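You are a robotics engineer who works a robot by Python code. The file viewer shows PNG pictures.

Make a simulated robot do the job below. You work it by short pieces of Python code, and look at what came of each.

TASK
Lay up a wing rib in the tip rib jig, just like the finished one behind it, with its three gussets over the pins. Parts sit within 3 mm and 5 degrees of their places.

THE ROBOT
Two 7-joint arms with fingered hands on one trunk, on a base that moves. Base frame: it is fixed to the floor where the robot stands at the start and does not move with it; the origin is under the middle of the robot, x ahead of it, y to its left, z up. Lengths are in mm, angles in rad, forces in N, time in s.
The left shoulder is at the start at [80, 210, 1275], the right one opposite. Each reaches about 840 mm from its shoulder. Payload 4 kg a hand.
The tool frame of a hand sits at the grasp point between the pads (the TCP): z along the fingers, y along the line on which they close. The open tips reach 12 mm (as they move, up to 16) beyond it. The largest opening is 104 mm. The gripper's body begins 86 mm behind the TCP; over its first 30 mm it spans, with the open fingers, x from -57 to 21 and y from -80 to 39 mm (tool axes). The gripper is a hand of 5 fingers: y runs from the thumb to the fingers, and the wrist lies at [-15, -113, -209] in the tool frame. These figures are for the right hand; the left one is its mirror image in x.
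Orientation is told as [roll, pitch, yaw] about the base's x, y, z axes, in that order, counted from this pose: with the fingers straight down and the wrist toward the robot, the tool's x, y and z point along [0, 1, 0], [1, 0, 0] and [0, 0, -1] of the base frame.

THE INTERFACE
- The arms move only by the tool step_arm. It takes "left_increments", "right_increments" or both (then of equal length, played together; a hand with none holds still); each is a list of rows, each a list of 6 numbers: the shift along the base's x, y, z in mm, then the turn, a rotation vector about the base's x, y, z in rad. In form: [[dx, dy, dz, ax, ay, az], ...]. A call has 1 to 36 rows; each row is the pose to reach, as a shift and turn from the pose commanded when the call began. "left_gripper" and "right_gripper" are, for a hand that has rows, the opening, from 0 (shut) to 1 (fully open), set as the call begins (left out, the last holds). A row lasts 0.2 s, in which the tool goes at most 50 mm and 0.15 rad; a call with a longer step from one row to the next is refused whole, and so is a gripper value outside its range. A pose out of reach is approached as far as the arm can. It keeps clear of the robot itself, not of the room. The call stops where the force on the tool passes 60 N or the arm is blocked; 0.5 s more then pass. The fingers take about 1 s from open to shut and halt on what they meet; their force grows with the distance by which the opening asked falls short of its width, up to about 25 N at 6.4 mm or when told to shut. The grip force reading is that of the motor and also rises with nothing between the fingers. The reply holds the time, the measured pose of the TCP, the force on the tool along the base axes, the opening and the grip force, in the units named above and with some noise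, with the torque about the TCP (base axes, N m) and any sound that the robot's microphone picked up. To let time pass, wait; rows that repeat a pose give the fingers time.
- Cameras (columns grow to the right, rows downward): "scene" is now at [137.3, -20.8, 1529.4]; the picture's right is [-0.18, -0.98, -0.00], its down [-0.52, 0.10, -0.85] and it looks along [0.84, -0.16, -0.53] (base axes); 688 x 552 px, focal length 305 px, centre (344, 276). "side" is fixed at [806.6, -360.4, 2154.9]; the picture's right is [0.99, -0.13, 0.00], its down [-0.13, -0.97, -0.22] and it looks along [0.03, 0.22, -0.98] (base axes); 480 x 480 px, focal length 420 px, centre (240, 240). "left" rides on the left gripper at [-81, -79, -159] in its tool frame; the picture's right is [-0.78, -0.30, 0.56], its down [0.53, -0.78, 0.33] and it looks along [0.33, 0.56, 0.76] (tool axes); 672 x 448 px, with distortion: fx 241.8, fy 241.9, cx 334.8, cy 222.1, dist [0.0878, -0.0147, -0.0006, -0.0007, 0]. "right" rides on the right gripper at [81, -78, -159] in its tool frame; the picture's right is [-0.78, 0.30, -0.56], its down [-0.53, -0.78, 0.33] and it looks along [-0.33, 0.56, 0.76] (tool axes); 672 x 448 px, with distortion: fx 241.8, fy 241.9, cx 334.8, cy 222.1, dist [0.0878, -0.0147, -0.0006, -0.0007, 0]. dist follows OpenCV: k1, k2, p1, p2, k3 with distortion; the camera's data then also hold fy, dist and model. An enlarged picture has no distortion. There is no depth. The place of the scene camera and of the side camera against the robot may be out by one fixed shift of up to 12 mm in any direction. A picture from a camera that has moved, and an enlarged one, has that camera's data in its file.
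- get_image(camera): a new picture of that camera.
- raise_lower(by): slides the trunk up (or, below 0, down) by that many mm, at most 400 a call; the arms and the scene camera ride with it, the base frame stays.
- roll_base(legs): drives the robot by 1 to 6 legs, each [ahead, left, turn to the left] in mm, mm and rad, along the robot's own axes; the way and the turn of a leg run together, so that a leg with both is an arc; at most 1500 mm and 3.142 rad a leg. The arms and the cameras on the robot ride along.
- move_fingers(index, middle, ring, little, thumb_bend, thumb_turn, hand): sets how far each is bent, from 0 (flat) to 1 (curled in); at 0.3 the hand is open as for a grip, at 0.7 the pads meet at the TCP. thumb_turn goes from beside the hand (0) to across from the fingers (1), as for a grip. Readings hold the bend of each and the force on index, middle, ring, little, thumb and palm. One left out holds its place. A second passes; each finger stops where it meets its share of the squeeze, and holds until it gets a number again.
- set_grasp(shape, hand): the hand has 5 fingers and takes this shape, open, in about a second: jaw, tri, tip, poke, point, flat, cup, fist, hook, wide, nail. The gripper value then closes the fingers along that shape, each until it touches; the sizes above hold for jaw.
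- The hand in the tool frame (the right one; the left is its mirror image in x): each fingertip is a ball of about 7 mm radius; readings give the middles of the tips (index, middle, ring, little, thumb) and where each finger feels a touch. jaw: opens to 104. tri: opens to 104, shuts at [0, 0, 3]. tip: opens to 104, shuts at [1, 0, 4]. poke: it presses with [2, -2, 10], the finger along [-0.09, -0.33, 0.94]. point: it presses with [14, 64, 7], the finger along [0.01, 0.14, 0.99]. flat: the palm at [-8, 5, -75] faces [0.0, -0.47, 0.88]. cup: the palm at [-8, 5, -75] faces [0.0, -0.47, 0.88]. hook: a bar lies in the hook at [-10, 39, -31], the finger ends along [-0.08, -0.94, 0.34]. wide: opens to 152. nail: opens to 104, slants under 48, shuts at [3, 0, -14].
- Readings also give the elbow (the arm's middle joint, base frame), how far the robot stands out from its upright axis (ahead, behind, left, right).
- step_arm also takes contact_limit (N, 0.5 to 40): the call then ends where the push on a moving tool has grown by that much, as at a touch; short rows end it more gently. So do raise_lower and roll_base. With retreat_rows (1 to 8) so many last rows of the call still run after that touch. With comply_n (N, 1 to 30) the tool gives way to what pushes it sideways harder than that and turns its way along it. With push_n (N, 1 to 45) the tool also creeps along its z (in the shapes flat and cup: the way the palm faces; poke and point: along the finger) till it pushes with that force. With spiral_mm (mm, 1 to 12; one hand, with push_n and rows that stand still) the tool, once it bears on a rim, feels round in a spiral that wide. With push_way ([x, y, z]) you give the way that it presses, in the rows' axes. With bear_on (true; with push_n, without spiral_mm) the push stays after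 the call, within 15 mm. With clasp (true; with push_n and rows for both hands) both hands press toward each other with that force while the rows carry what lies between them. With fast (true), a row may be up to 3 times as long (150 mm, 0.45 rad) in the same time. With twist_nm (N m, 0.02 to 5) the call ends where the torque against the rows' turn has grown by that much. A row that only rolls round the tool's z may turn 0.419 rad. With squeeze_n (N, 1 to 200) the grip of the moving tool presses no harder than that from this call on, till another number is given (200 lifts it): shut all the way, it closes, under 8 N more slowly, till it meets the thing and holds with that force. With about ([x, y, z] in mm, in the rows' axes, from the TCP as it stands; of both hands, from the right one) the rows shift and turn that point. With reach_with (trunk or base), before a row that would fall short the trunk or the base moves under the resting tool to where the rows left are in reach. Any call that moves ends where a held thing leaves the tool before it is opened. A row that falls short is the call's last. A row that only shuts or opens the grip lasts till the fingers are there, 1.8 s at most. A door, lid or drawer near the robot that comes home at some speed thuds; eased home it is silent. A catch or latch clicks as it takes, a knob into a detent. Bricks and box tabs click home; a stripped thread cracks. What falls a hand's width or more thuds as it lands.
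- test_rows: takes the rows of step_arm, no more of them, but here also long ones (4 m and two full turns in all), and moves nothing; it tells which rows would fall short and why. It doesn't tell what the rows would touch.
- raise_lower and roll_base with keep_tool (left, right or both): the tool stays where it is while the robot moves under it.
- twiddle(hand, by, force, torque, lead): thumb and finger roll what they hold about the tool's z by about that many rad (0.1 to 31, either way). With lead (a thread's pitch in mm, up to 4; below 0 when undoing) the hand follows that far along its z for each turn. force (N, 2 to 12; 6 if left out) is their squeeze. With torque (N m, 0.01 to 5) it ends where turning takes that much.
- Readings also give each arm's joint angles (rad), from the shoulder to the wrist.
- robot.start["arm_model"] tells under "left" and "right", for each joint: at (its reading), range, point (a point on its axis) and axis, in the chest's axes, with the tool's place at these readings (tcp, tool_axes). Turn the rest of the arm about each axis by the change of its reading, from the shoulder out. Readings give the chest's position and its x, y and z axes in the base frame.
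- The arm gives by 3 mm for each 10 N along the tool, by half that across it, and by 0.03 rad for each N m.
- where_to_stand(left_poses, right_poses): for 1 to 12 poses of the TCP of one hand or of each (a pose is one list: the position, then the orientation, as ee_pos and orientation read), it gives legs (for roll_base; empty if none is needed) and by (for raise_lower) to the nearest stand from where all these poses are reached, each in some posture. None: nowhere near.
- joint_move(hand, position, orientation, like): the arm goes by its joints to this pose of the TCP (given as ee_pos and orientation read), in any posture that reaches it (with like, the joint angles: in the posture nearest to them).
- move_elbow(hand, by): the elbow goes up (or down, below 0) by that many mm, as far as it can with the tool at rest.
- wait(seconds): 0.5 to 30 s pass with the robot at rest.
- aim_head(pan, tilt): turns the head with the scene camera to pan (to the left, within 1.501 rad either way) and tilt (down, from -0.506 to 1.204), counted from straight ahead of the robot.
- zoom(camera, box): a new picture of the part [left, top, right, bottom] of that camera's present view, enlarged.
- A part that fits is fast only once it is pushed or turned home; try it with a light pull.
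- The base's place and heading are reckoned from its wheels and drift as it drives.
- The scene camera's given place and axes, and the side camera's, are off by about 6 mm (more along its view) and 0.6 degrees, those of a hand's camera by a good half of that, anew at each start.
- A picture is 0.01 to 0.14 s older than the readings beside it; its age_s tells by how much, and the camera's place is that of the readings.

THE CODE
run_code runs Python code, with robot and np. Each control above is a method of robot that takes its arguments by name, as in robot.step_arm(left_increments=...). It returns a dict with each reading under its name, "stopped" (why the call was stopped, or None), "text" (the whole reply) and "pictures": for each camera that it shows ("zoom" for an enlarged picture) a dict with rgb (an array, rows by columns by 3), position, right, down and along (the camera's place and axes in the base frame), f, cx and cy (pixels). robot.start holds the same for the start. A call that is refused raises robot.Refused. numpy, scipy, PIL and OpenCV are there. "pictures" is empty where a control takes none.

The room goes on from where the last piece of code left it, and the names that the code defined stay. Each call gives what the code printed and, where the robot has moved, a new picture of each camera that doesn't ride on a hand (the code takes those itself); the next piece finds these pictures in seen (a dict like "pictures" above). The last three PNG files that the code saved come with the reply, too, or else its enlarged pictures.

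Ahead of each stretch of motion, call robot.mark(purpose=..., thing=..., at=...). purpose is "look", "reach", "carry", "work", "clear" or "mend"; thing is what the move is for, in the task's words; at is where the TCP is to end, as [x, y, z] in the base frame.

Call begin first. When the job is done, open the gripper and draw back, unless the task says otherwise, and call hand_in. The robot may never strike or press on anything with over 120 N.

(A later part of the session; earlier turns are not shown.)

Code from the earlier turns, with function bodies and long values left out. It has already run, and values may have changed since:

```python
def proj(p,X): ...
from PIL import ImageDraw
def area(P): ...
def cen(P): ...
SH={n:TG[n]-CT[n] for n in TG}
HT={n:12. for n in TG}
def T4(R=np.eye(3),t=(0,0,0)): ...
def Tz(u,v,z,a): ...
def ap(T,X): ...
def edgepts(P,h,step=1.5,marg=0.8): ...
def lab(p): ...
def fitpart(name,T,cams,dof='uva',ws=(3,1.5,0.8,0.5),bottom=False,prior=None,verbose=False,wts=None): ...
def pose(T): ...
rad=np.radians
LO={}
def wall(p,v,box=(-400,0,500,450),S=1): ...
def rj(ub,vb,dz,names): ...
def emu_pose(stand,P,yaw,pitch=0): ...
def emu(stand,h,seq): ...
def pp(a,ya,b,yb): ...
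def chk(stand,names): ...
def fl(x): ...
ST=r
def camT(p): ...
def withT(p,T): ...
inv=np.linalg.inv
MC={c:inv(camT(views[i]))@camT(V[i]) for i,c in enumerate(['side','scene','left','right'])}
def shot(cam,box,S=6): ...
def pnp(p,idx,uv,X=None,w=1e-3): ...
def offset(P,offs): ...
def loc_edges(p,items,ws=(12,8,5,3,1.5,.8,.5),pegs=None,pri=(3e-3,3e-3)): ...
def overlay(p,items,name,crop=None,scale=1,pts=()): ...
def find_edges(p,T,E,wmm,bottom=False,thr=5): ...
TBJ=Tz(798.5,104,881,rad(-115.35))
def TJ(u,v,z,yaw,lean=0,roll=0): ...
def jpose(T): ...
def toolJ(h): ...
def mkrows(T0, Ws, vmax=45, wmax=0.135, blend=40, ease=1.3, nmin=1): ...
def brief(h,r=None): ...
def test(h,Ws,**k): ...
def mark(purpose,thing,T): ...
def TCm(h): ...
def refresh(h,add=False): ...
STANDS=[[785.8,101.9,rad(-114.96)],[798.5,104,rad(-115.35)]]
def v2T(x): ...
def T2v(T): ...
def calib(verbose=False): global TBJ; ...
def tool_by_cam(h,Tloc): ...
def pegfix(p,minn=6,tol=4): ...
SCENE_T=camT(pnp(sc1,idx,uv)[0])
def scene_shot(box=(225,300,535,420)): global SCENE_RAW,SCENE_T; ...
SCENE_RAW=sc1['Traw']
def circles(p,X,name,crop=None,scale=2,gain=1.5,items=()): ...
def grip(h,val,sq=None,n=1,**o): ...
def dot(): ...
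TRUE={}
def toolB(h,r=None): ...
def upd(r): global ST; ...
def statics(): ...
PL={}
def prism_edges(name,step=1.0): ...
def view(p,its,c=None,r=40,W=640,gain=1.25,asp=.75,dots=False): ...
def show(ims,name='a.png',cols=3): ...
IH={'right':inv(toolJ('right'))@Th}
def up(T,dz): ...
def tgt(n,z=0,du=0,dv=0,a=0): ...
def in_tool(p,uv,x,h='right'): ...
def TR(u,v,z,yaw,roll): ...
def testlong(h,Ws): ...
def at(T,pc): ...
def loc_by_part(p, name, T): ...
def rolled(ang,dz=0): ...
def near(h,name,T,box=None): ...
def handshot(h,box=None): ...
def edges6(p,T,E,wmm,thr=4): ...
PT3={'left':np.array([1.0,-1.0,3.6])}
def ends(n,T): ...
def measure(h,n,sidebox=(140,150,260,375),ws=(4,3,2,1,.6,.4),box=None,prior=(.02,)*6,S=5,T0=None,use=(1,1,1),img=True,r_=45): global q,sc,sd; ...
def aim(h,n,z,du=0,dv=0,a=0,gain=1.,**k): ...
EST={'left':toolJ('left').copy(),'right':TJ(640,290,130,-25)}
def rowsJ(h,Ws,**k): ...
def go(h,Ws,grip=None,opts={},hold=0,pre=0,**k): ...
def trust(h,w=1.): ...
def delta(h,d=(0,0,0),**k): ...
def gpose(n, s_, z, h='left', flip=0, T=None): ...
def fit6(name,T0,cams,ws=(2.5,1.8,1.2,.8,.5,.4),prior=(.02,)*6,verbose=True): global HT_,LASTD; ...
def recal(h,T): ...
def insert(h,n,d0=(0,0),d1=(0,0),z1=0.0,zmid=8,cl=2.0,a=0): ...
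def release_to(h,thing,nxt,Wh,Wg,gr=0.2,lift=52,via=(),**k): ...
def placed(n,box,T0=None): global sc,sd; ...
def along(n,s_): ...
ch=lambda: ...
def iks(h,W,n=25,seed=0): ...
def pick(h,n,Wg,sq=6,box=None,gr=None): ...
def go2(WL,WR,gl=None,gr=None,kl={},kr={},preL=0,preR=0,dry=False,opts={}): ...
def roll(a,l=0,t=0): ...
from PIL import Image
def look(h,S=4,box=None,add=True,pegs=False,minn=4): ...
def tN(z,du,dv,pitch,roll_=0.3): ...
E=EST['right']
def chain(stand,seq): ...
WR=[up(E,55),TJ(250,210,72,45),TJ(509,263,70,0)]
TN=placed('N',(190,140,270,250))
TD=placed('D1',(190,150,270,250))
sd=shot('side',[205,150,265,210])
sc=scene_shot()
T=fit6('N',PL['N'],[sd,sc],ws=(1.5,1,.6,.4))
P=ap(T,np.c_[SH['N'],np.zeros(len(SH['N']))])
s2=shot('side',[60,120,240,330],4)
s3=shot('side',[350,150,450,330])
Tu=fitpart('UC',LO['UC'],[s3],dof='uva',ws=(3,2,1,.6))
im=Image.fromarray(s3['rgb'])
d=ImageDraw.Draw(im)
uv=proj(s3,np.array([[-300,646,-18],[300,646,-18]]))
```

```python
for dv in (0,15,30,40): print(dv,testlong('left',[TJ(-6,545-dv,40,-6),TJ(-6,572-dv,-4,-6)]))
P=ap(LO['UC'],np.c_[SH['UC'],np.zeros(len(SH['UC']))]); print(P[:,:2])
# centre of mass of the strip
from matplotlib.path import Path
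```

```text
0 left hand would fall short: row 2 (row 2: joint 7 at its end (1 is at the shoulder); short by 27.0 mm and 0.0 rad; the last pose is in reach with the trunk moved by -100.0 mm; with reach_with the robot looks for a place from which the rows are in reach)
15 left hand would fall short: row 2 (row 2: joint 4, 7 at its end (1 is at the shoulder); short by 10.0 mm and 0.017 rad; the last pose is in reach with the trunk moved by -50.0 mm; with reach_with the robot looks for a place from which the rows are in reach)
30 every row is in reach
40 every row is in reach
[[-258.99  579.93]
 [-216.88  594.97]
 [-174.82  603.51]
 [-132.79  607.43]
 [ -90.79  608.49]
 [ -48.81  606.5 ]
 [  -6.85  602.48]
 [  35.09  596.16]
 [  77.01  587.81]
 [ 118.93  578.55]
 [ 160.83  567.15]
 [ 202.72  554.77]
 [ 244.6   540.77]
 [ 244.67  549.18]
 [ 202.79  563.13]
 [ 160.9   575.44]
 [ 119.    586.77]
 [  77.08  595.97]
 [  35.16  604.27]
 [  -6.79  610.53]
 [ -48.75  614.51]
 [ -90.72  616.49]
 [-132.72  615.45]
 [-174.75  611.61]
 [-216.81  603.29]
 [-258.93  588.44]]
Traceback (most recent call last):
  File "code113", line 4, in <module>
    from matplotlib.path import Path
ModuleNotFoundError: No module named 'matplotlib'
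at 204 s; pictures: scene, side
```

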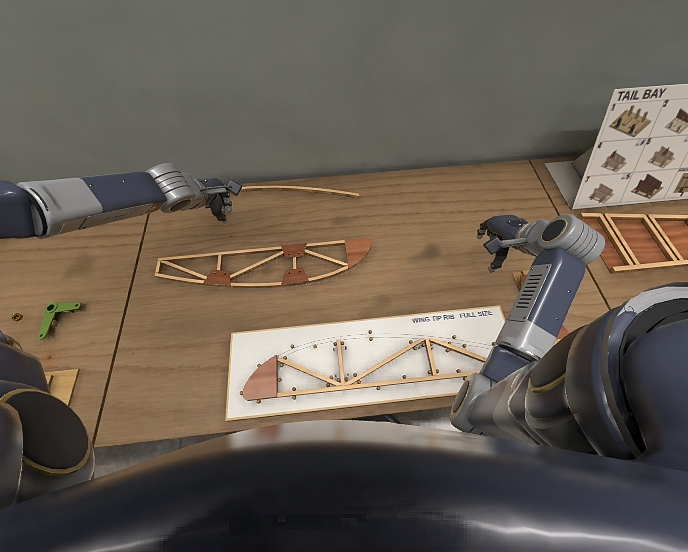

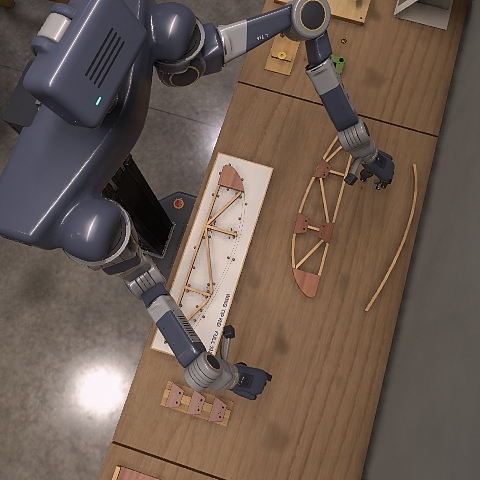

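```python
mark('reach','curved cap',TJ(-10,566,-5,-7))
r=roll(80,-135)
brief('left'); brief('right')
q=look('left',box=[100,0,672,448],add=False); print(PT3)
show([view(q,[('UC',LO['UC'])],c=(-6,590,-12),r=150,W=1000)])
```

```text
rolled None [133.78  81.85  -0.     0.     0.     0.86] [ 251.66  -92.62 -879.47]
left t=205.4 stop: None J [ 14.16 530.81  73.39  -0.46  -0.     0.01] F [ 0.11  0.71 -0.1 ] open 17.2 gf 0.1 ff [0.0, 0.1, 0.0, 0.1, 0.0, 0.1] chestz 1358.0
right t=205.4 stop: None J [642.74 352.9   70.51   0.24   0.03   0.26] F [0.96 0.78 0.2 ] open 76.9 gf 0.0 ff [0.1, 0.1, 0.0, 0.1, 0.0, 0.1] chestz 1358.0
 look left edges 226 0.10 (few) 229 0.11 tool [ 13.49 528.04  73.15  -0.46  -0.     0.04] vs reading [-0.67 -2.77 -0.25 -0.   -0.    0.03]
{'left': array([ 0.5, -0.4,  3.6]), 'right': array([ 0.5, -0.5,  3.6])}
at 205 s; pictures: scene, side, dot.png, a.png
```

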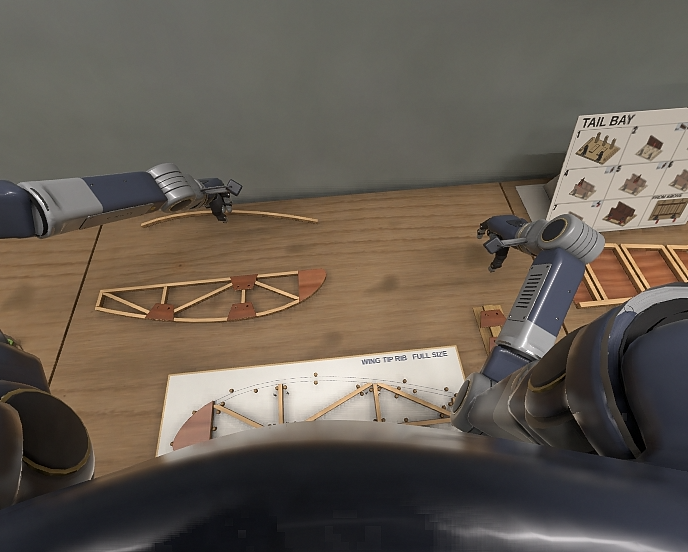

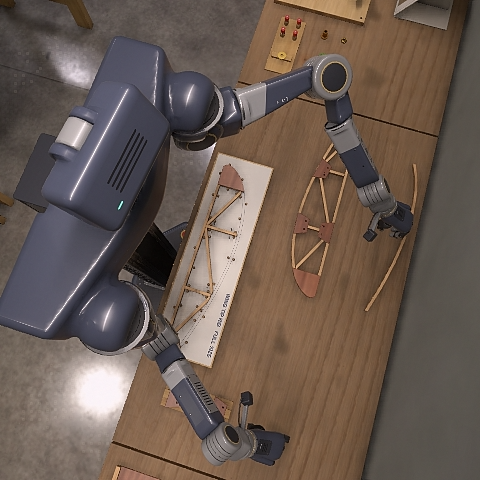

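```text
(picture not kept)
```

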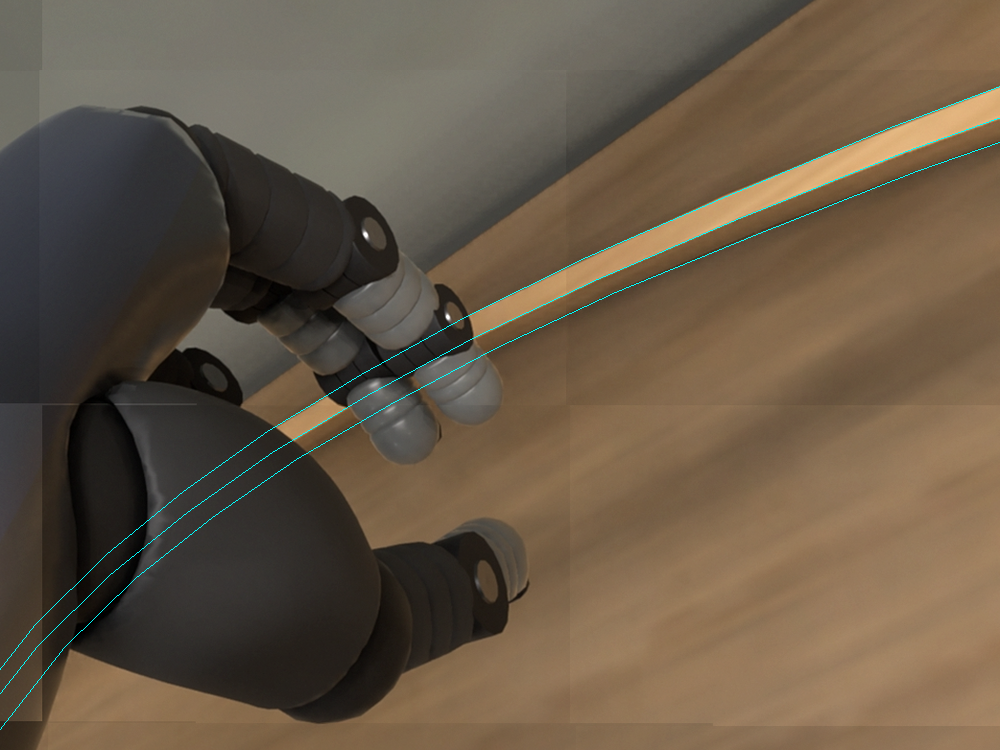

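```python
trust('left',.8)
nrm=np.array([np.sin(rad(7)),np.cos(rad(7))]); Pg=np.array([-4.5,606.3]); c=Pg-40*nrm
Wh=at(TJ(c[0],c[1],15-3.6,-7),PT3['left']); print(jpose(Wh))
print(test('left',[up(Wh,15),Wh]))
r=go('left',[up(Wh,18)@T4(t=(0,-5,0)),Wh],grip=.92,vmax=22,hold=1,opts={'squeeze_n':7})
q=look('left',box=[100,0,672,448],add=False); print(ST['left_fingertips']); tp=ap(toolJ('left'),np.array(ST['left_fingertips'])); print(tp,(tp[:,:2]-Pg)@nrm)
s3=shot('side',[370,190,440,260])
im=Image.fromarray(s3['rgb']).resize((750,750))
show([view(q,[('UC',LO['UC'])],c=(-6,590,-12),r=110,W=1000),np.array(im)])
```

```text
off command [ 6.44 -1.97 -1.85] [-0.46 -0.   -0.82]
[ -8.83 566.93  15.     0.     0.    -7.  ]
every row is in reach
left t=206.8 stop: None J [ -9.05 568.39  15.18   0.    -0.12  -7.2 ] F [ 0.04 -0.31 -0.1 ] open 95.9 gf 0.0 ff [0.0, 0.0, 0.0, 0.1, 0.0, 0.0] chestz 1356.4
 look left edges 117 0.08 (few) 116 0.08 tool [ -8.42 563.75  26.98   0.    -0.12  -7.2 ] vs reading [ 0.63 -4.64 11.8  -0.   -0.    0.  ]
[[-9.4, 50.1, 5.0], [8.2, 53.5, 3.2], [25.5, -6.4, -55.8], [35.1, -7.9, -62.1], [0.1, -55.0, 2.7]]
[[  7.2  612.28  22.  ]
 [ -9.84 617.86  23.76]
 [-34.63 560.61  82.72]
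 [-44.36 560.33  89.01]
 [-15.41 509.2   24.28]] [  7.36  10.82 -49.02 -50.49 -97.71]
at 207 s; pictures: scene, side, dot.png, a.png
```

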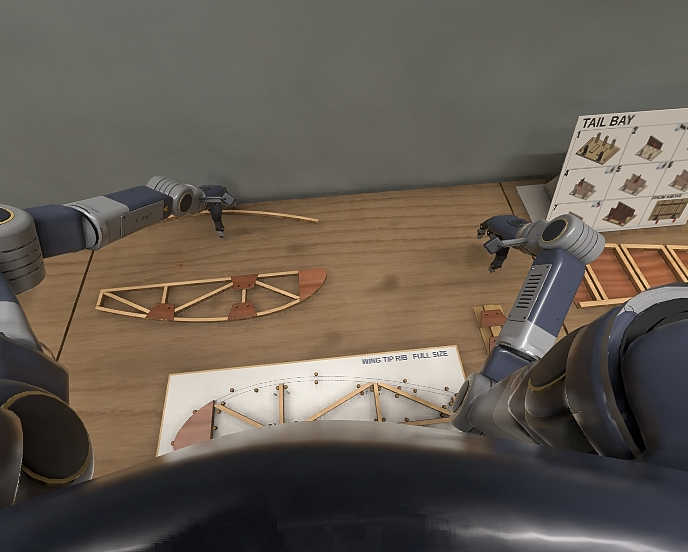

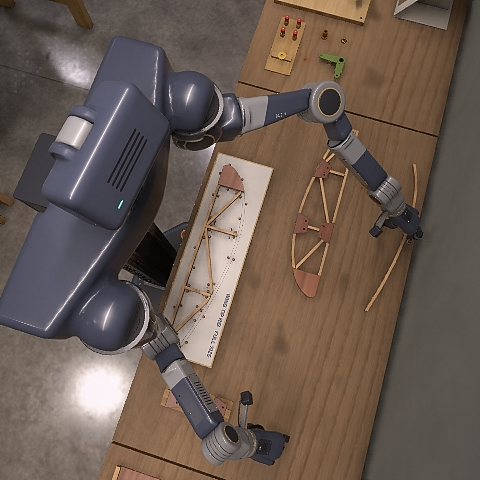

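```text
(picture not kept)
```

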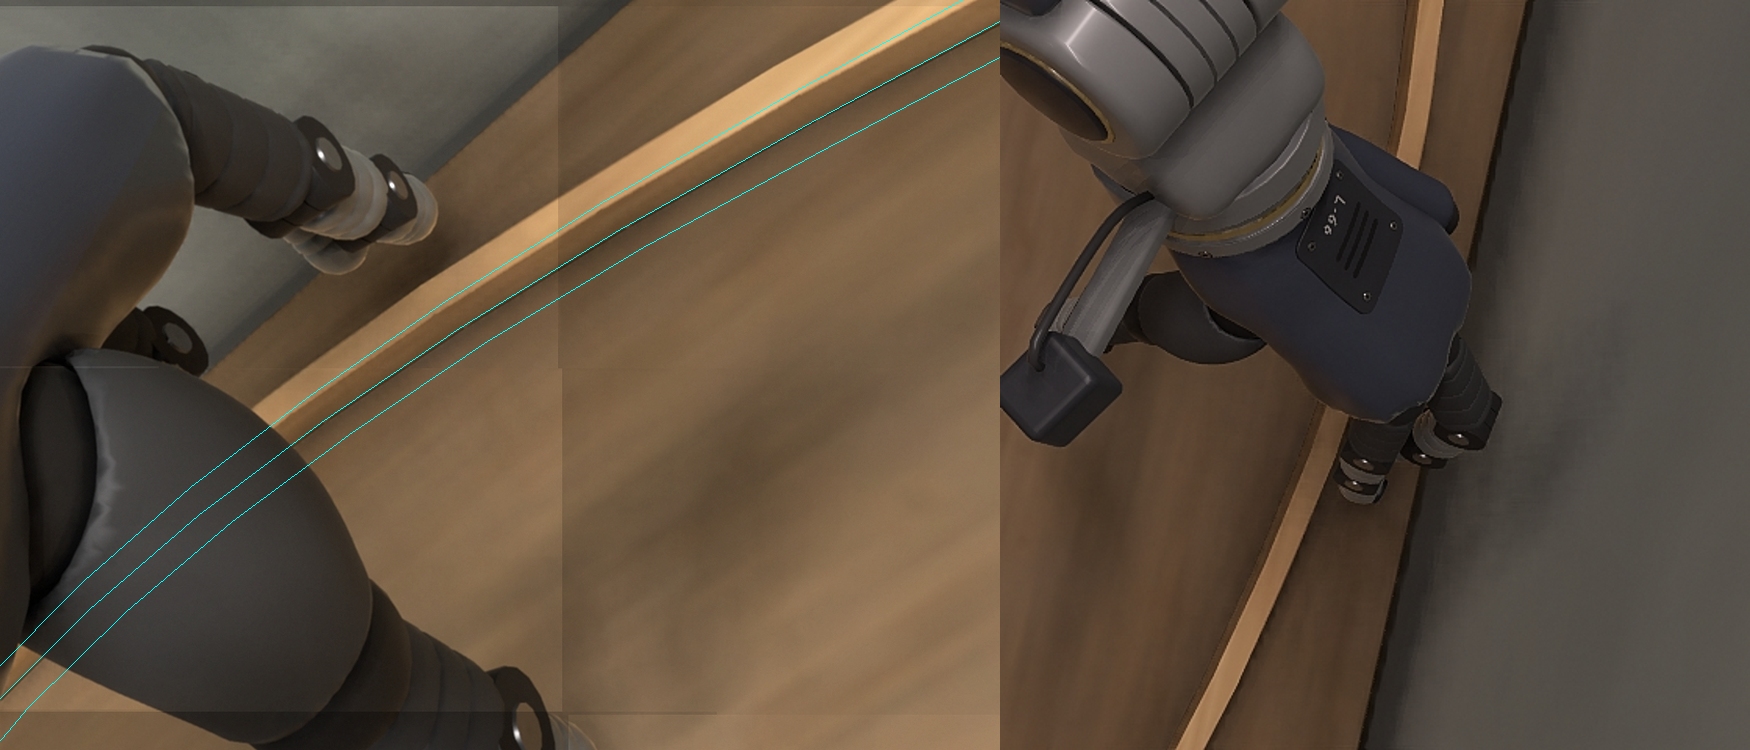

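```python
TRUE.clear()
def rebase(box):
    global TBJ,SCENE_T,SCENE_RAW
    p=shot('scene',list(box)); p=withT(p,SCENE_T@inv(SCENE_RAW)@p['Traw']); o=pegfix(p,tol=6)
    if o is None: print('no pegs'); return p
    q_,n,e=loc_edges(o[0],statics(),ws=(1.5,.8,.5),pegs=(o[1],o[2]),pri=(.05,.05))
    D=camT(q_)@inv(camT(p)); a=np.arctan2(D[1,0]-D[0,1],D[0,0]+D[1,1]); c=np.array([250,200,0.]); d=ap(D,c)-c
    D2=T4(t=[c[0]+d[0],c[1]+d[1],0])@Tz(0,0,0,a)@T4(t=-c)
    print('pegs',len(o[1]),o[3].mean(),'edges',n,e,'shift',d,'yaw',np.degrees(a),'full',pose(D))
    TBJ=TBJ@inv(D2); SCENE_T=camT(q_); SCENE_RAW=p['Traw']
    for h in EST: EST[h]=D2@EST[h]
    STANDS[-1]=[TBJ[0,3],TBJ[1,3],rad(pose(TBJ)[5])]
    return q_
```

```text
at 207 s; pictures: none, as the robot has not moved
```

```python
q_=rebase((150,340,480,455)); brief('left')
p=shot('left',[100,0,672,448],4); p=withT(p,toolJ('left')@TCm('left')@MC['left'])
res=[]
for dv in(-6,-3,0,3,6):
    p2=withT(p,T4(t=(0,dv,0))@camT(p)); T=fitpart('UC',LO['UC'],[p2],dof='uva',ws=(2,1.2,.8,.5)); 
    res.append((dv,pose(T)-pose(LO['UC'])))
    print(dv,pose(T)-pose(LO['UC'])-[0,dv,0,0,0,0])
s3=shot('side',[385,205,435,255])
tp=ap(toolJ('left'),np.array(ST['left_fingertips'])); print(tp,(tp[:,:2]-Pg)@nrm)
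circles(s3,tp[:2],'b.png',items=[('UC',LO['UC'])])
show([view(p,[('UC',LO['UC'])],c=(30,590,-12),r=150,W=1200)])
```

```text
pegs 9 0.03601967962200793 edges 611 0.09933764800408722 shift [-2.42 -2.16  1.04] yaw -0.0237211762824129 full [-2.5  -2.05 -0.15  0.31 -0.03 -0.02]
left t=206.8 stop: None J [-11.32 566.34  15.18   0.    -0.12  -7.23] F [ 0.04 -0.31 -0.1 ] open 95.9 gf 0.0 ff [0.0, 0.0, 0.0, 0.1, 0.0, 0.0] chestz 1356.4
-6 [-38.76   6.84   0.     0.     0.     2.37]
-3 [ 2.13  1.37  0.    0.    0.   -0.27]
0 [ 2.67  1.3   0.    0.    0.   -0.3 ]
3 [11.09 -6.4   0.    0.    0.   -0.78]
6 [20.84 -7.76  0.    0.    0.   -1.3 ]
[[  4.32 614.86  10.2 ]
 [-12.71 620.44  11.96]
 [-37.53 563.21  70.93]
 [-47.26 562.93  77.21]
 [-18.33 511.79  12.48]] [  9.57  13.04 -46.79 -48.26 -95.49]
at 207 s; pictures: b.png, a.png
```

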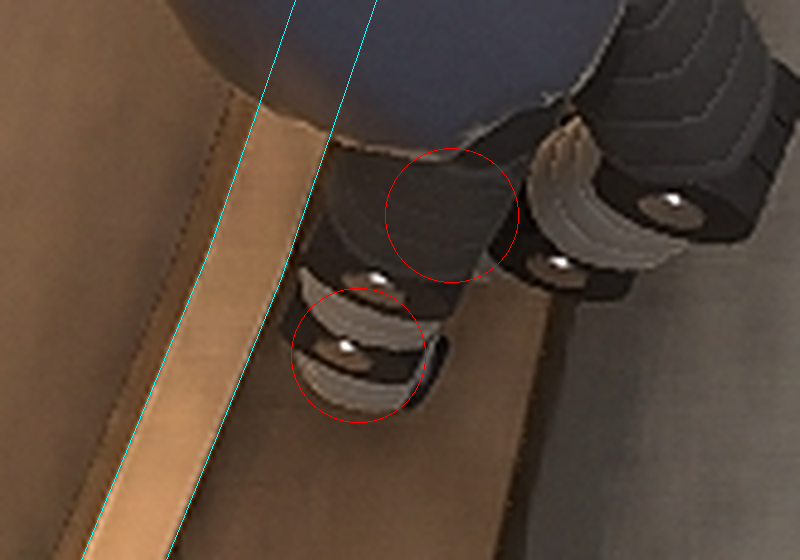

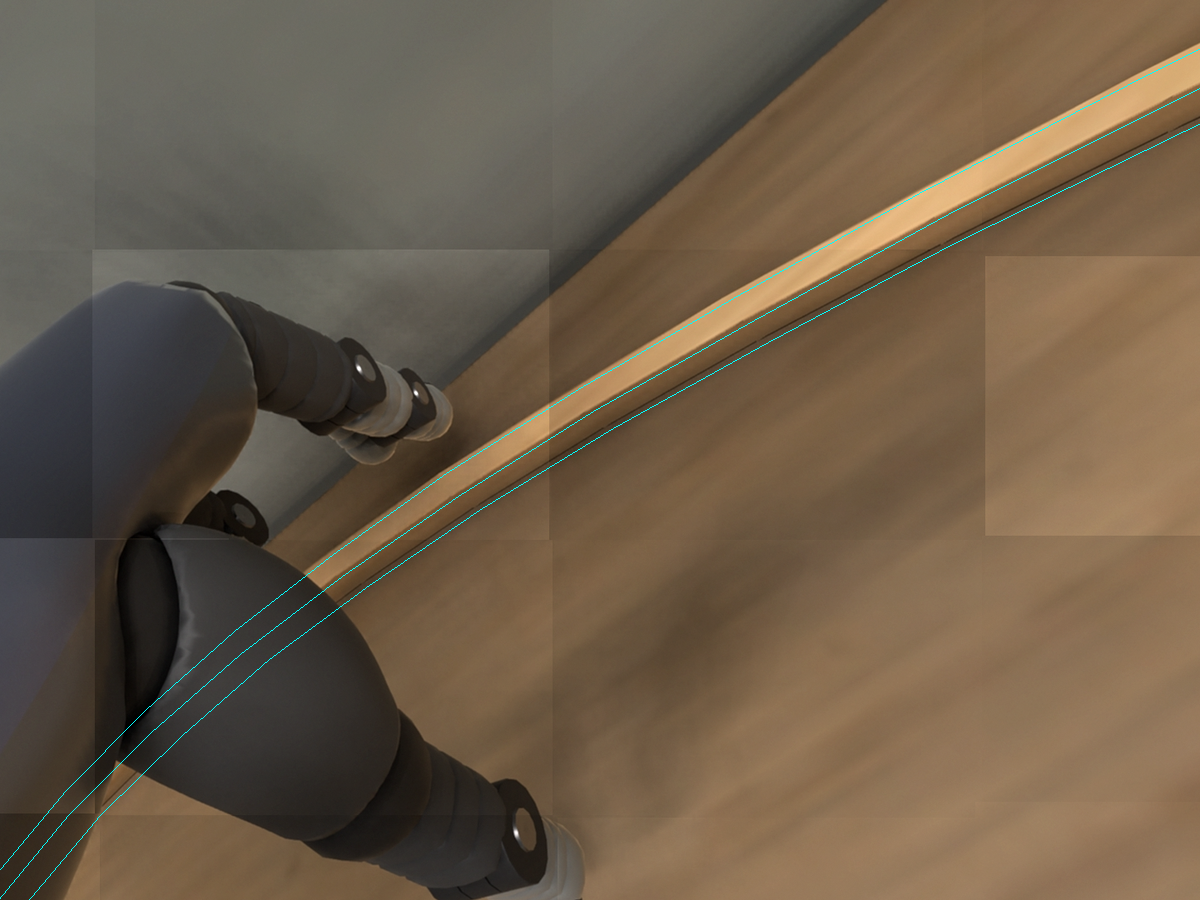

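```python
E=toolJ('left').copy(); E[:2,3]+=[-1.5,-.6]; EST['left']=E   # best estimate from both cameras
c=Pg-36.6*nrm; W1=at(TJ(c[0],c[1],-5-3.6,-7),PT3['left']); print(jpose(W1),W1[:3,3]-E[:3,3])
r=go('left',[up(W1,15),W1],vmax=6,blend=4,opts={'contact_limit':2.})
p=shot('left',[100,0,672,448],4); p=withT(p,toolJ('left')@TCm('left')@MC['left'])
T=fitpart('UC',LO['UC'],[p],dof='uva',ws=(2,1.2,.8,.5)); print(pose(T)-pose(LO['UC']))
s3=shot('side',[385,205,435,255])
tp=ap(toolJ('left'),np.array(ST['left_fingertips'])); print(tp,(tp[:,:2]-Pg)@nrm)
circles(s3,tp[:2],'b.png',items=[('UC',LO['UC'])])
show([view(p,[('UC',LO['UC'])],c=(10,590,-12),r=100,W=1000)])
```

```text
[ -8.42 570.31  -5.     0.     0.    -7.  ] [  4.4    4.57 -20.18]
left t=208.5 stop: None J [ -7.04 571.52  -4.71   0.05  -0.1   -7.26] F [ 0.3  -0.41  0.2 ] open 95.9 gf 0.0 ff [0.0, 0.0, 0.0, 0.1, 0.0, 0.0] chestz 1356.4
[ 6.28  0.22  0.    0.    0.   -0.51]
[[  8.63 620.03  -9.65]
 [ -8.4  625.62  -7.87]
 [-33.25 568.35  51.04]
 [-42.97 568.07  57.32]
 [-14.08 516.97  -7.46]] [ 15.23  18.71 -41.17 -42.63 -89.83]
at 209 s; pictures: scene, side, b.png, a.png
```

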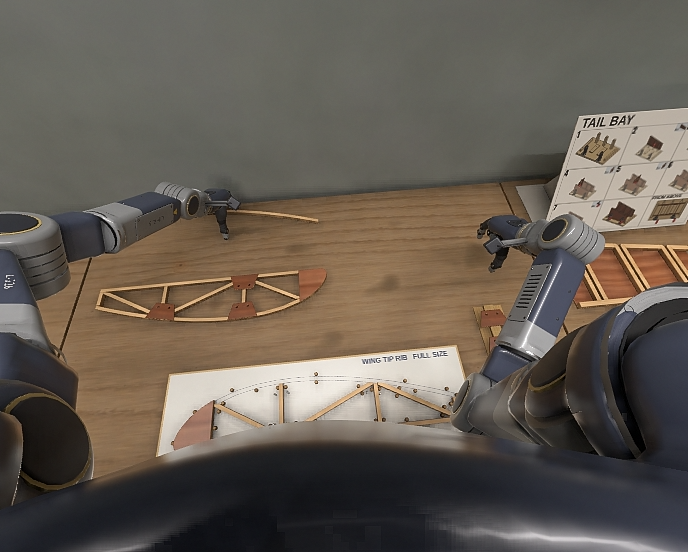

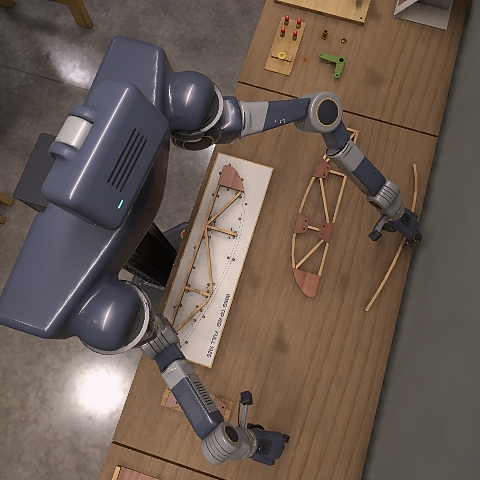

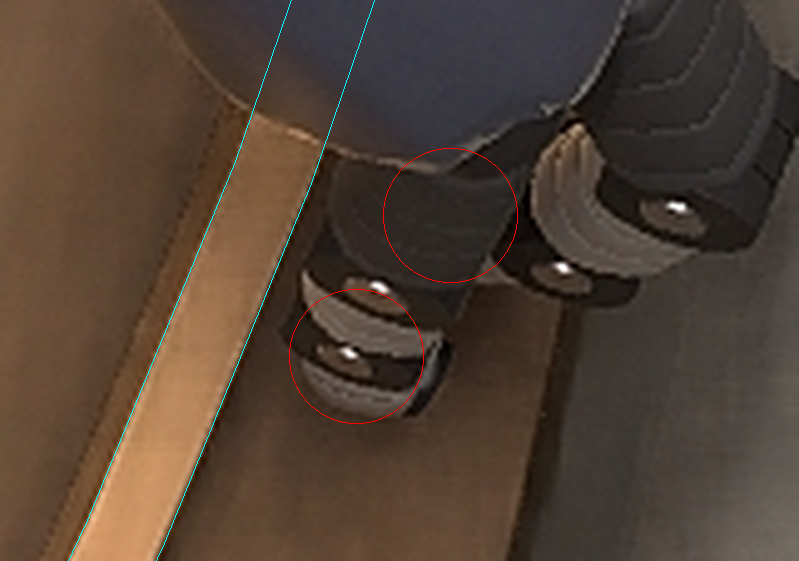

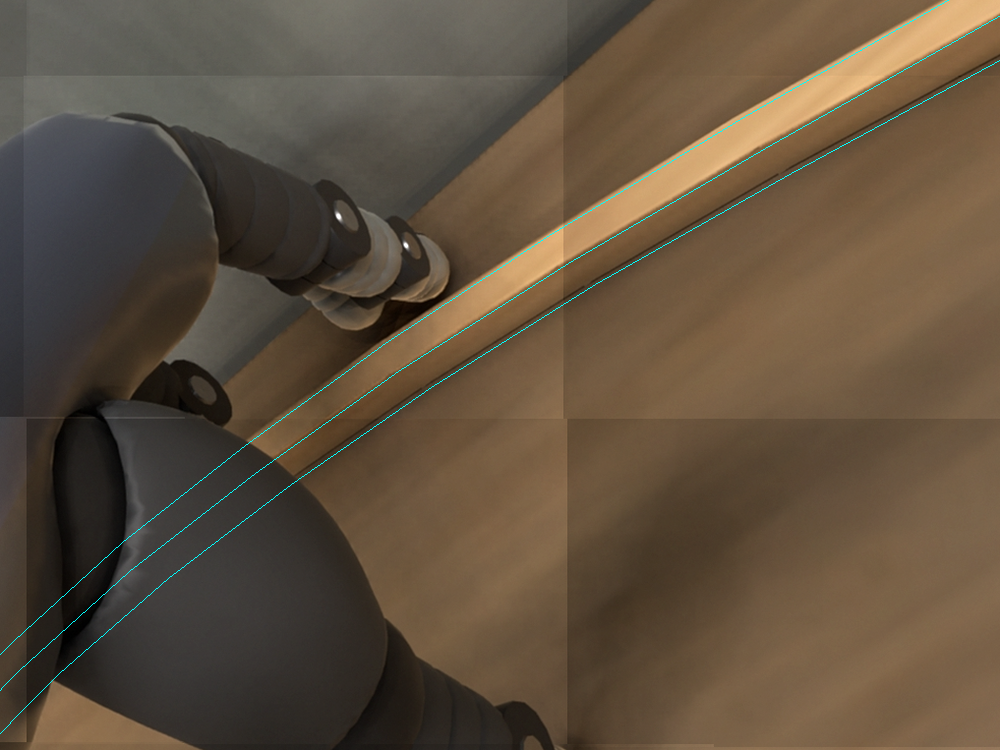

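```python
EST['left']=toolJ('left').copy()
rows=[[0,0,0,0,0,0]]*3+[[0,0,-1,0,0,0],[0,0,-2.1,0,0,0],[0,0,-2.1,0,0,0]]
r=upd(robot.step_arm(left_increments=rows,left_gripper=.17,squeeze_n=7)); brief('left'); print(ST['left_fingertips'])
EST['left']=up(EST['left'],-2.1)
s3=shot('side',[340,150,450,330])
T0=T4(t=(*(-30*nrm),0))@LO['UC']
best=None
for d in(0,15,22,26,30,34):
  for a in(-1.5,0,1.5):
    T=fitpart('UC',T4(t=(*(-d*nrm),0))@LO['UC']@Tz(0,0,0,rad(a)),[s3],dof='uva',ws=(4,3,2,1,.6))
    E_=edgepts(SH['UC'],HT['UC'],step=2.5); ok=find_edges(s3,T,E_,.6)[2].sum()
    if best is None or ok>best[0]: best=(ok,T)
T=best[1]; print(best[0],pose(T))
p=shot('left',[100,0,672,448],4); p=withT(p,toolJ('left')@TCm('left')@MC['left'])
show([view(p,[('UC',T)],c=(0,570,-12),r=100,W=900),view(s3,[('UC',T)],r=300,W=900)])
```

```text
left t=211.1 stop: None J [ -6.91 571.9   -6.92   0.05  -0.19  -7.29] F [ 0.1  -1.39  3.  ] open 17.4 gf 0.1 ff [0.0, 0.1, 0.1, 0.1, 1.6, 0.0] chestz 1356.5
[[-8.8, 16.3, 2.8], [7.4, 15.7, 3.6], [24.9, -7.7, -55.2], [36.0, -8.1, -61.2], [-0.3, -17.3, 3.1]]
340 [ -9.78 562.14 -18.     0.     0.     0.91]
at 211 s; pictures: scene, side, a.png
```

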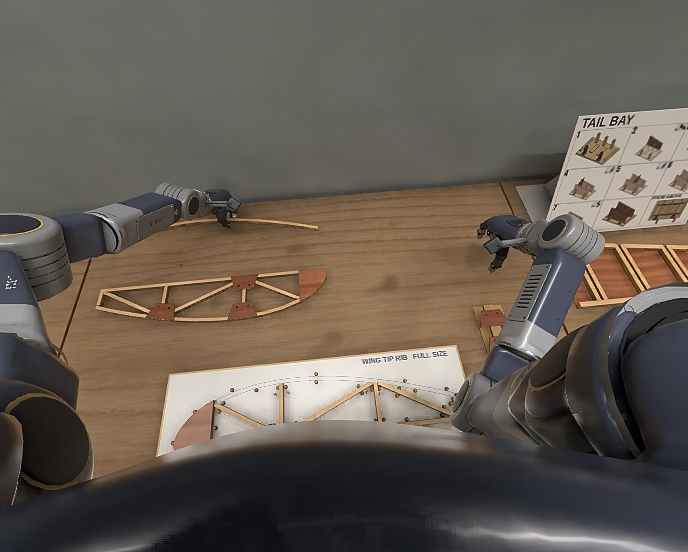

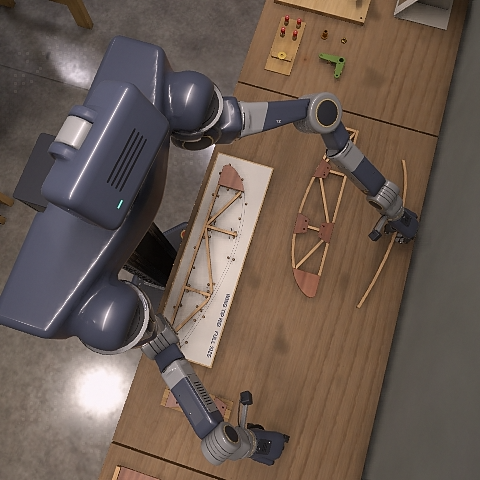

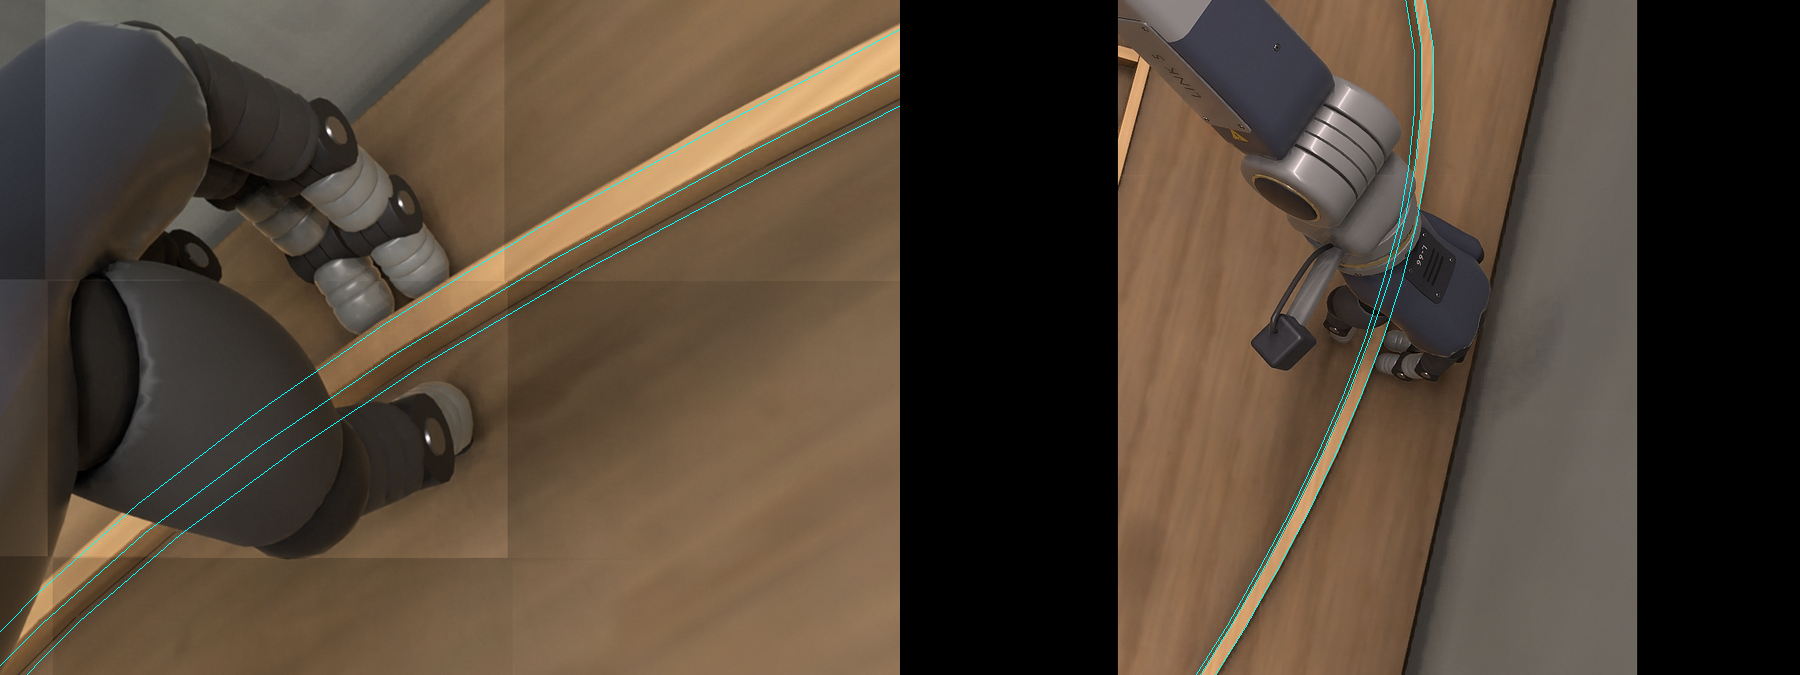

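```python
LO.pop('UC'); Tuc=T
r=grip('left',0,sq=7.5)
if r['left_grasp_force']<4.5: r=grip('left',0,sq=7.5,n=3)
s3=shot('side',[340,150,450,330])
best=None
for d in(2,4,6):
    T=fitpart('UC',T4(t=(*(-d*nrm),0))@Tuc,[s3],dof='uva',ws=(3,2,1,.6)); ok=find_edges(s3,T,E_,.6)[2].sum()
    if best is None or ok>best[0]: best=(ok,T)
Tuc=best[1]; print(best[0],pose(Tuc))
p=shot('left',[100,0,672,448],4); p=withT(p,toolJ('left')@TCm('left')@MC['left'])
T=fit6('UC',Tuc,[p],ws=(2,1.5,1,.6,.4),prior=(.3,.05,.3,.3,.3,.05)); IH['left']=inv(toolJ('left'))@T; print('inhand',pose(IH['left']),'by side',pose(inv(toolJ('left'))@Tuc))
show([view(p,[('UC',T)],c=(60,560,-12),r=200,W=1200)])
```

```text
left t=212.2 stop: None J [ -6.36 571.94  -7.05  -0.02  -0.2   -7.28] F [-0.23 -1.87  2.9 ] open 3.2 gf 7.6 ff [2.2, 3.0, 0.0, 0.1, 8.3, 0.0] chestz 1356.4
  tips [[-9.7, 8.1, 3.5], [9.5, 8.2, 4.2], [25.1, -7.1, -56.2], [36.1, -8.6, -62.8], [0.3, -11.6, 3.7]]
319 [-10.15 557.05 -18.     0.     0.     0.92]
 fit UC [-10.26 558.66 -18.67   1.4    0.5    1.35] sd [0.82 0.31 0.53 0.26 0.13 0.06] | left [279 180   0] 0.08
inhand [   2.23  -13.66   11.62 -178.55   -0.7   171.37] by side [   1.91  -15.25   10.95 -179.96   -0.2   171.8 ]
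at 212 s; pictures: scene, side, a.png
```

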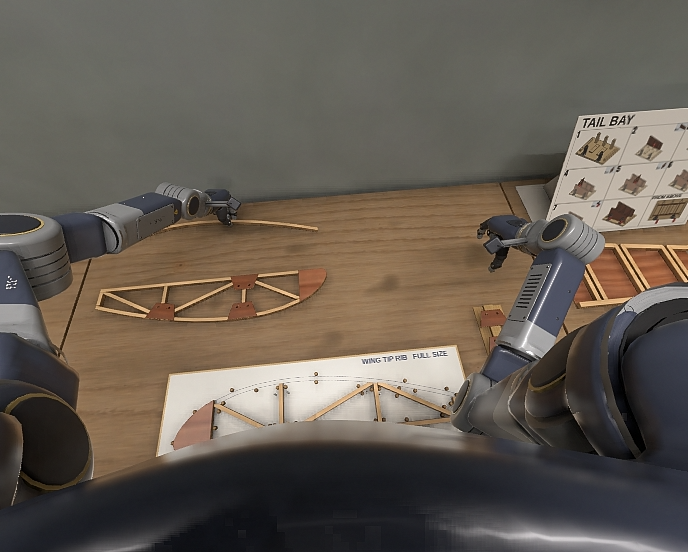

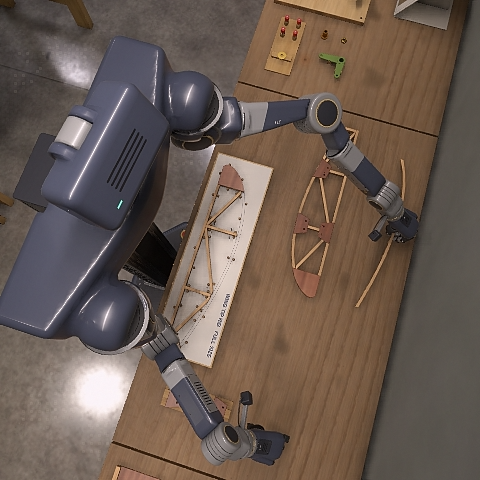

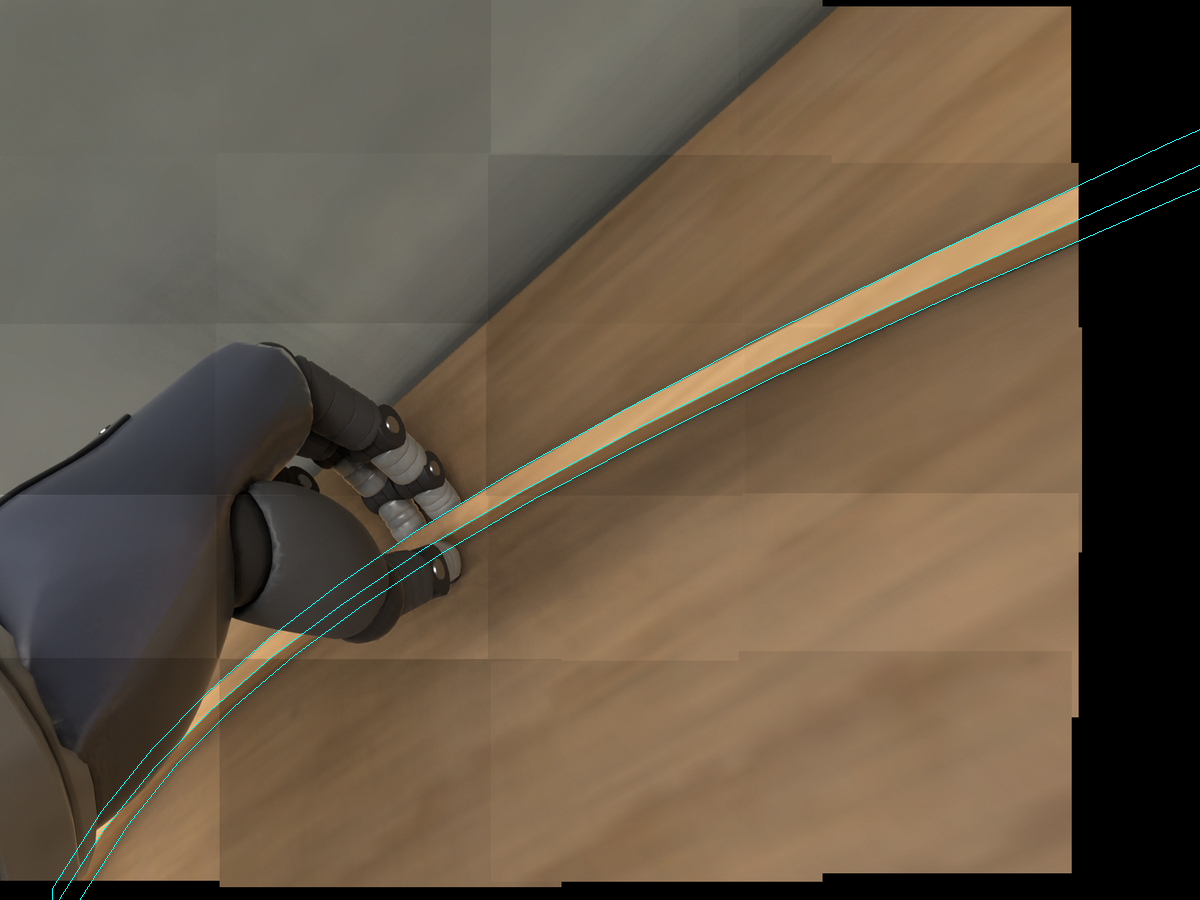

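```python
EST['left']=toolJ('left').copy(); E=EST['left']
mark('carry','curved cap',tgt('UC')@inv(IH['left']))
rows=[]
for z_,dv in((2,0),(6,0),(13,0),(24,-2),(38,-6),(52,-11),(62,-15),(66,-17)):
    rows.append([*(TBJ[:3,:3]@np.array([0,dv,z_])),0,0,0])
r=upd(robot.step_arm(left_increments=np.array(rows).tolist())); brief('left'); EST['left']=T4(t=(0,-17,66))@E; print(ST['left_fingertips'])
p=shot('left',[100,0,672,448],4); p=withT(p,toolJ('left')@TCm('left')@MC['left'])
s3=shot('side',[330,140,450,330])
T=fit6('UC',toolJ('left')@IH['left'],[p],ws=(3,2,1.5,1,.6,.4),prior=(.3,.05,.3,.02,.02,.02)); print('inhand',pose(inv(toolJ('left'))@T))
T2=fit6('UC',T,[p,s3],ws=(2,1.5,1,.6,.4)); print('inhand',pose(inv(toolJ('left'))@T2))
show([view(p,[('UC',T)],c=T[:3,3]+[60,0,0],r=200,W=900),view(s3,[('UC',T2)],r=360,W=900)])
```

```text
left t=214.8 stop: None J [ -7.54 554.91  58.73   0.03  -0.14  -7.28] F [ 0.29  0.8  -0.1 ] open 1.4 gf 7.7 ff [3.8, 4.1, 0.0, 0.0, 7.8, 0.1] chestz 1356.4
[[-7.6, 8.3, 3.8], [9.5, 8.2, 4.2], [24.2, -5.2, -65.4], [37.1, -4.8, -70.7], [0.1, -10.1, 3.2]]
 fit UC [-12.   541.83  47.5    1.5    2.02   2.88] sd [0.81 0.32 0.59 0.27 0.15 0.07] | left [285 180   0] 0.09
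inhand [   2.79  -13.54   11.22 -178.51   -2.17  169.83]
 fit UC [ -7.27 538.24  54.26   2.95   1.11   2.37] sd [0.25 0.08 0.17 0.22 0.05 0.02] | left [232 174   0] 0.12 ; side [394  43   8] 0.13
inhand [  -2.38  -16.5     4.47 -177.05   -1.25  170.35]
at 215 s; pictures: scene, side, a.png
```

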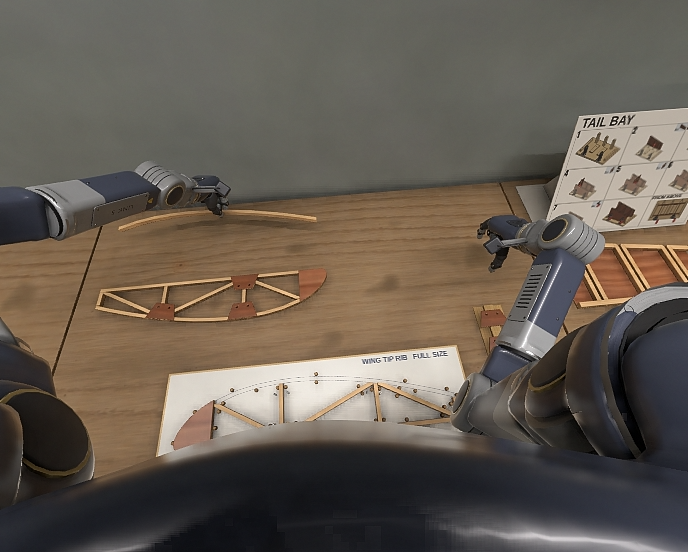

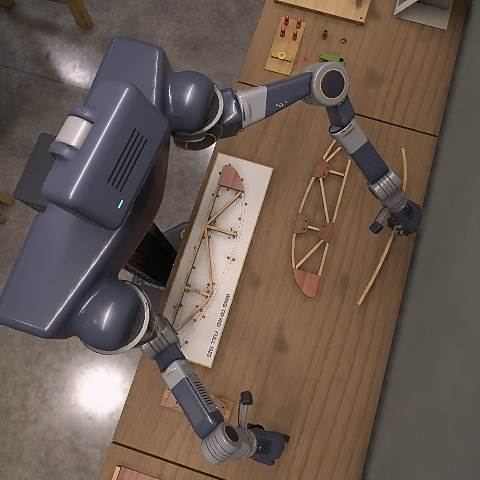

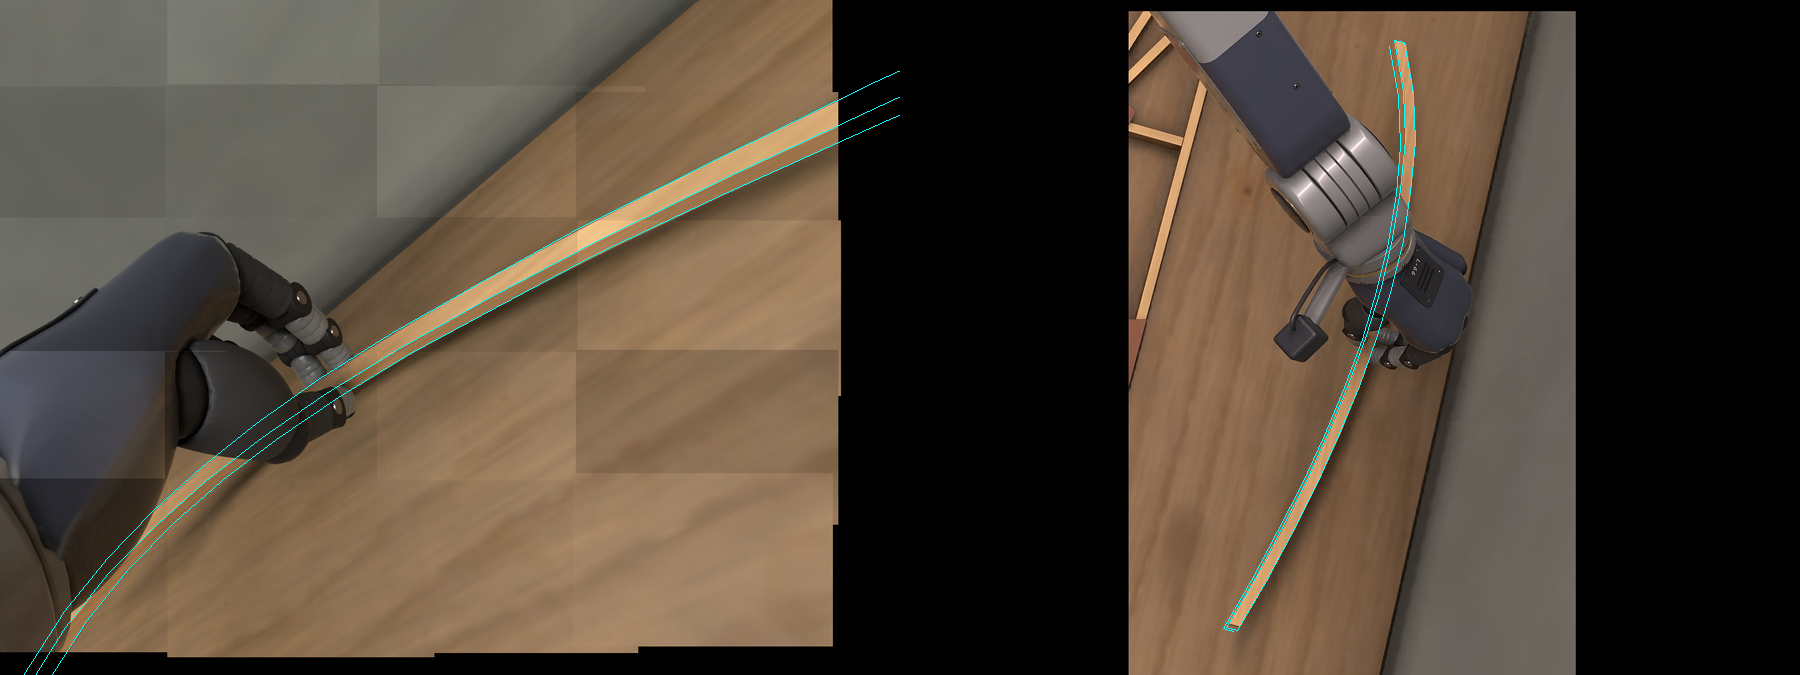

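```python
IH['left']=inv(toolJ('left'))@T
r=roll(-135,0)
q_=rebase((170,290,480,420)); brief('left'); brief('right')
p=shot('left',[100,0,672,448],4); p=withT(p,toolJ('left')@TCm('left')@MC['left'])
T=fit6('UC',toolJ('left')@IH['left'],[p],ws=(3,2,1.5,1,.6,.4),prior=(.3,.05,.3,.02,.02,.02)); print('inhand',pose(inv(toolJ('left'))@T)); IH['left']=inv(toolJ('left'))@T
W=tgt('UC',32,0,1.5)@inv(IH['left']); print(jpose(W))
EST['left']=toolJ('left').copy()
print(test('left',[up(W,25),W,up(W,-32)],vmax=32)); dot()
```

```text
rolled None [  -1.29 -131.81    0.      0.      0.     -0.46] [ 247.02 -228.7  -879.47]
pegs 13 0.09579387955391742 edges 1126 0.09352260888182315 shift [0.21 2.11 0.41] yaw 0.028400455826580556 full [ 0.31  1.99  2.2  -0.46  0.04  0.03]
left t=216.7 stop: None J [ -6.65 424.65  58.    -0.02  -0.11  -6.8 ] F [-0.05 -0.36  0.3 ] open 2.4 gf 7.8 ff [3.8, 4.3, 0.0, 0.0, 8.0, 0.1] chestz 1357.2
right t=216.7 stop: None J [639.63 219.8   71.94   0.33  -0.08   0.19] F [-0.23 -0.44  0.5 ] open 76.9 gf 0.0 ff [0.0, 0.0, 0.0, 0.0, 0.1, 0.0] chestz 1357.2
 fit UC [-10.75 411.75  46.79   1.62  -2.14   0.53] sd [0.79 0.32 0.55 0.24 0.12 0.06] | left [323 181   0] 0.08
inhand [   2.56  -13.29   11.21 -178.35    2.04  172.67]
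[257.63 109.1   42.68  -1.9    1.81  -7.39]
every row is in reach
at 217 s; pictures: scene, side, dot.png
```

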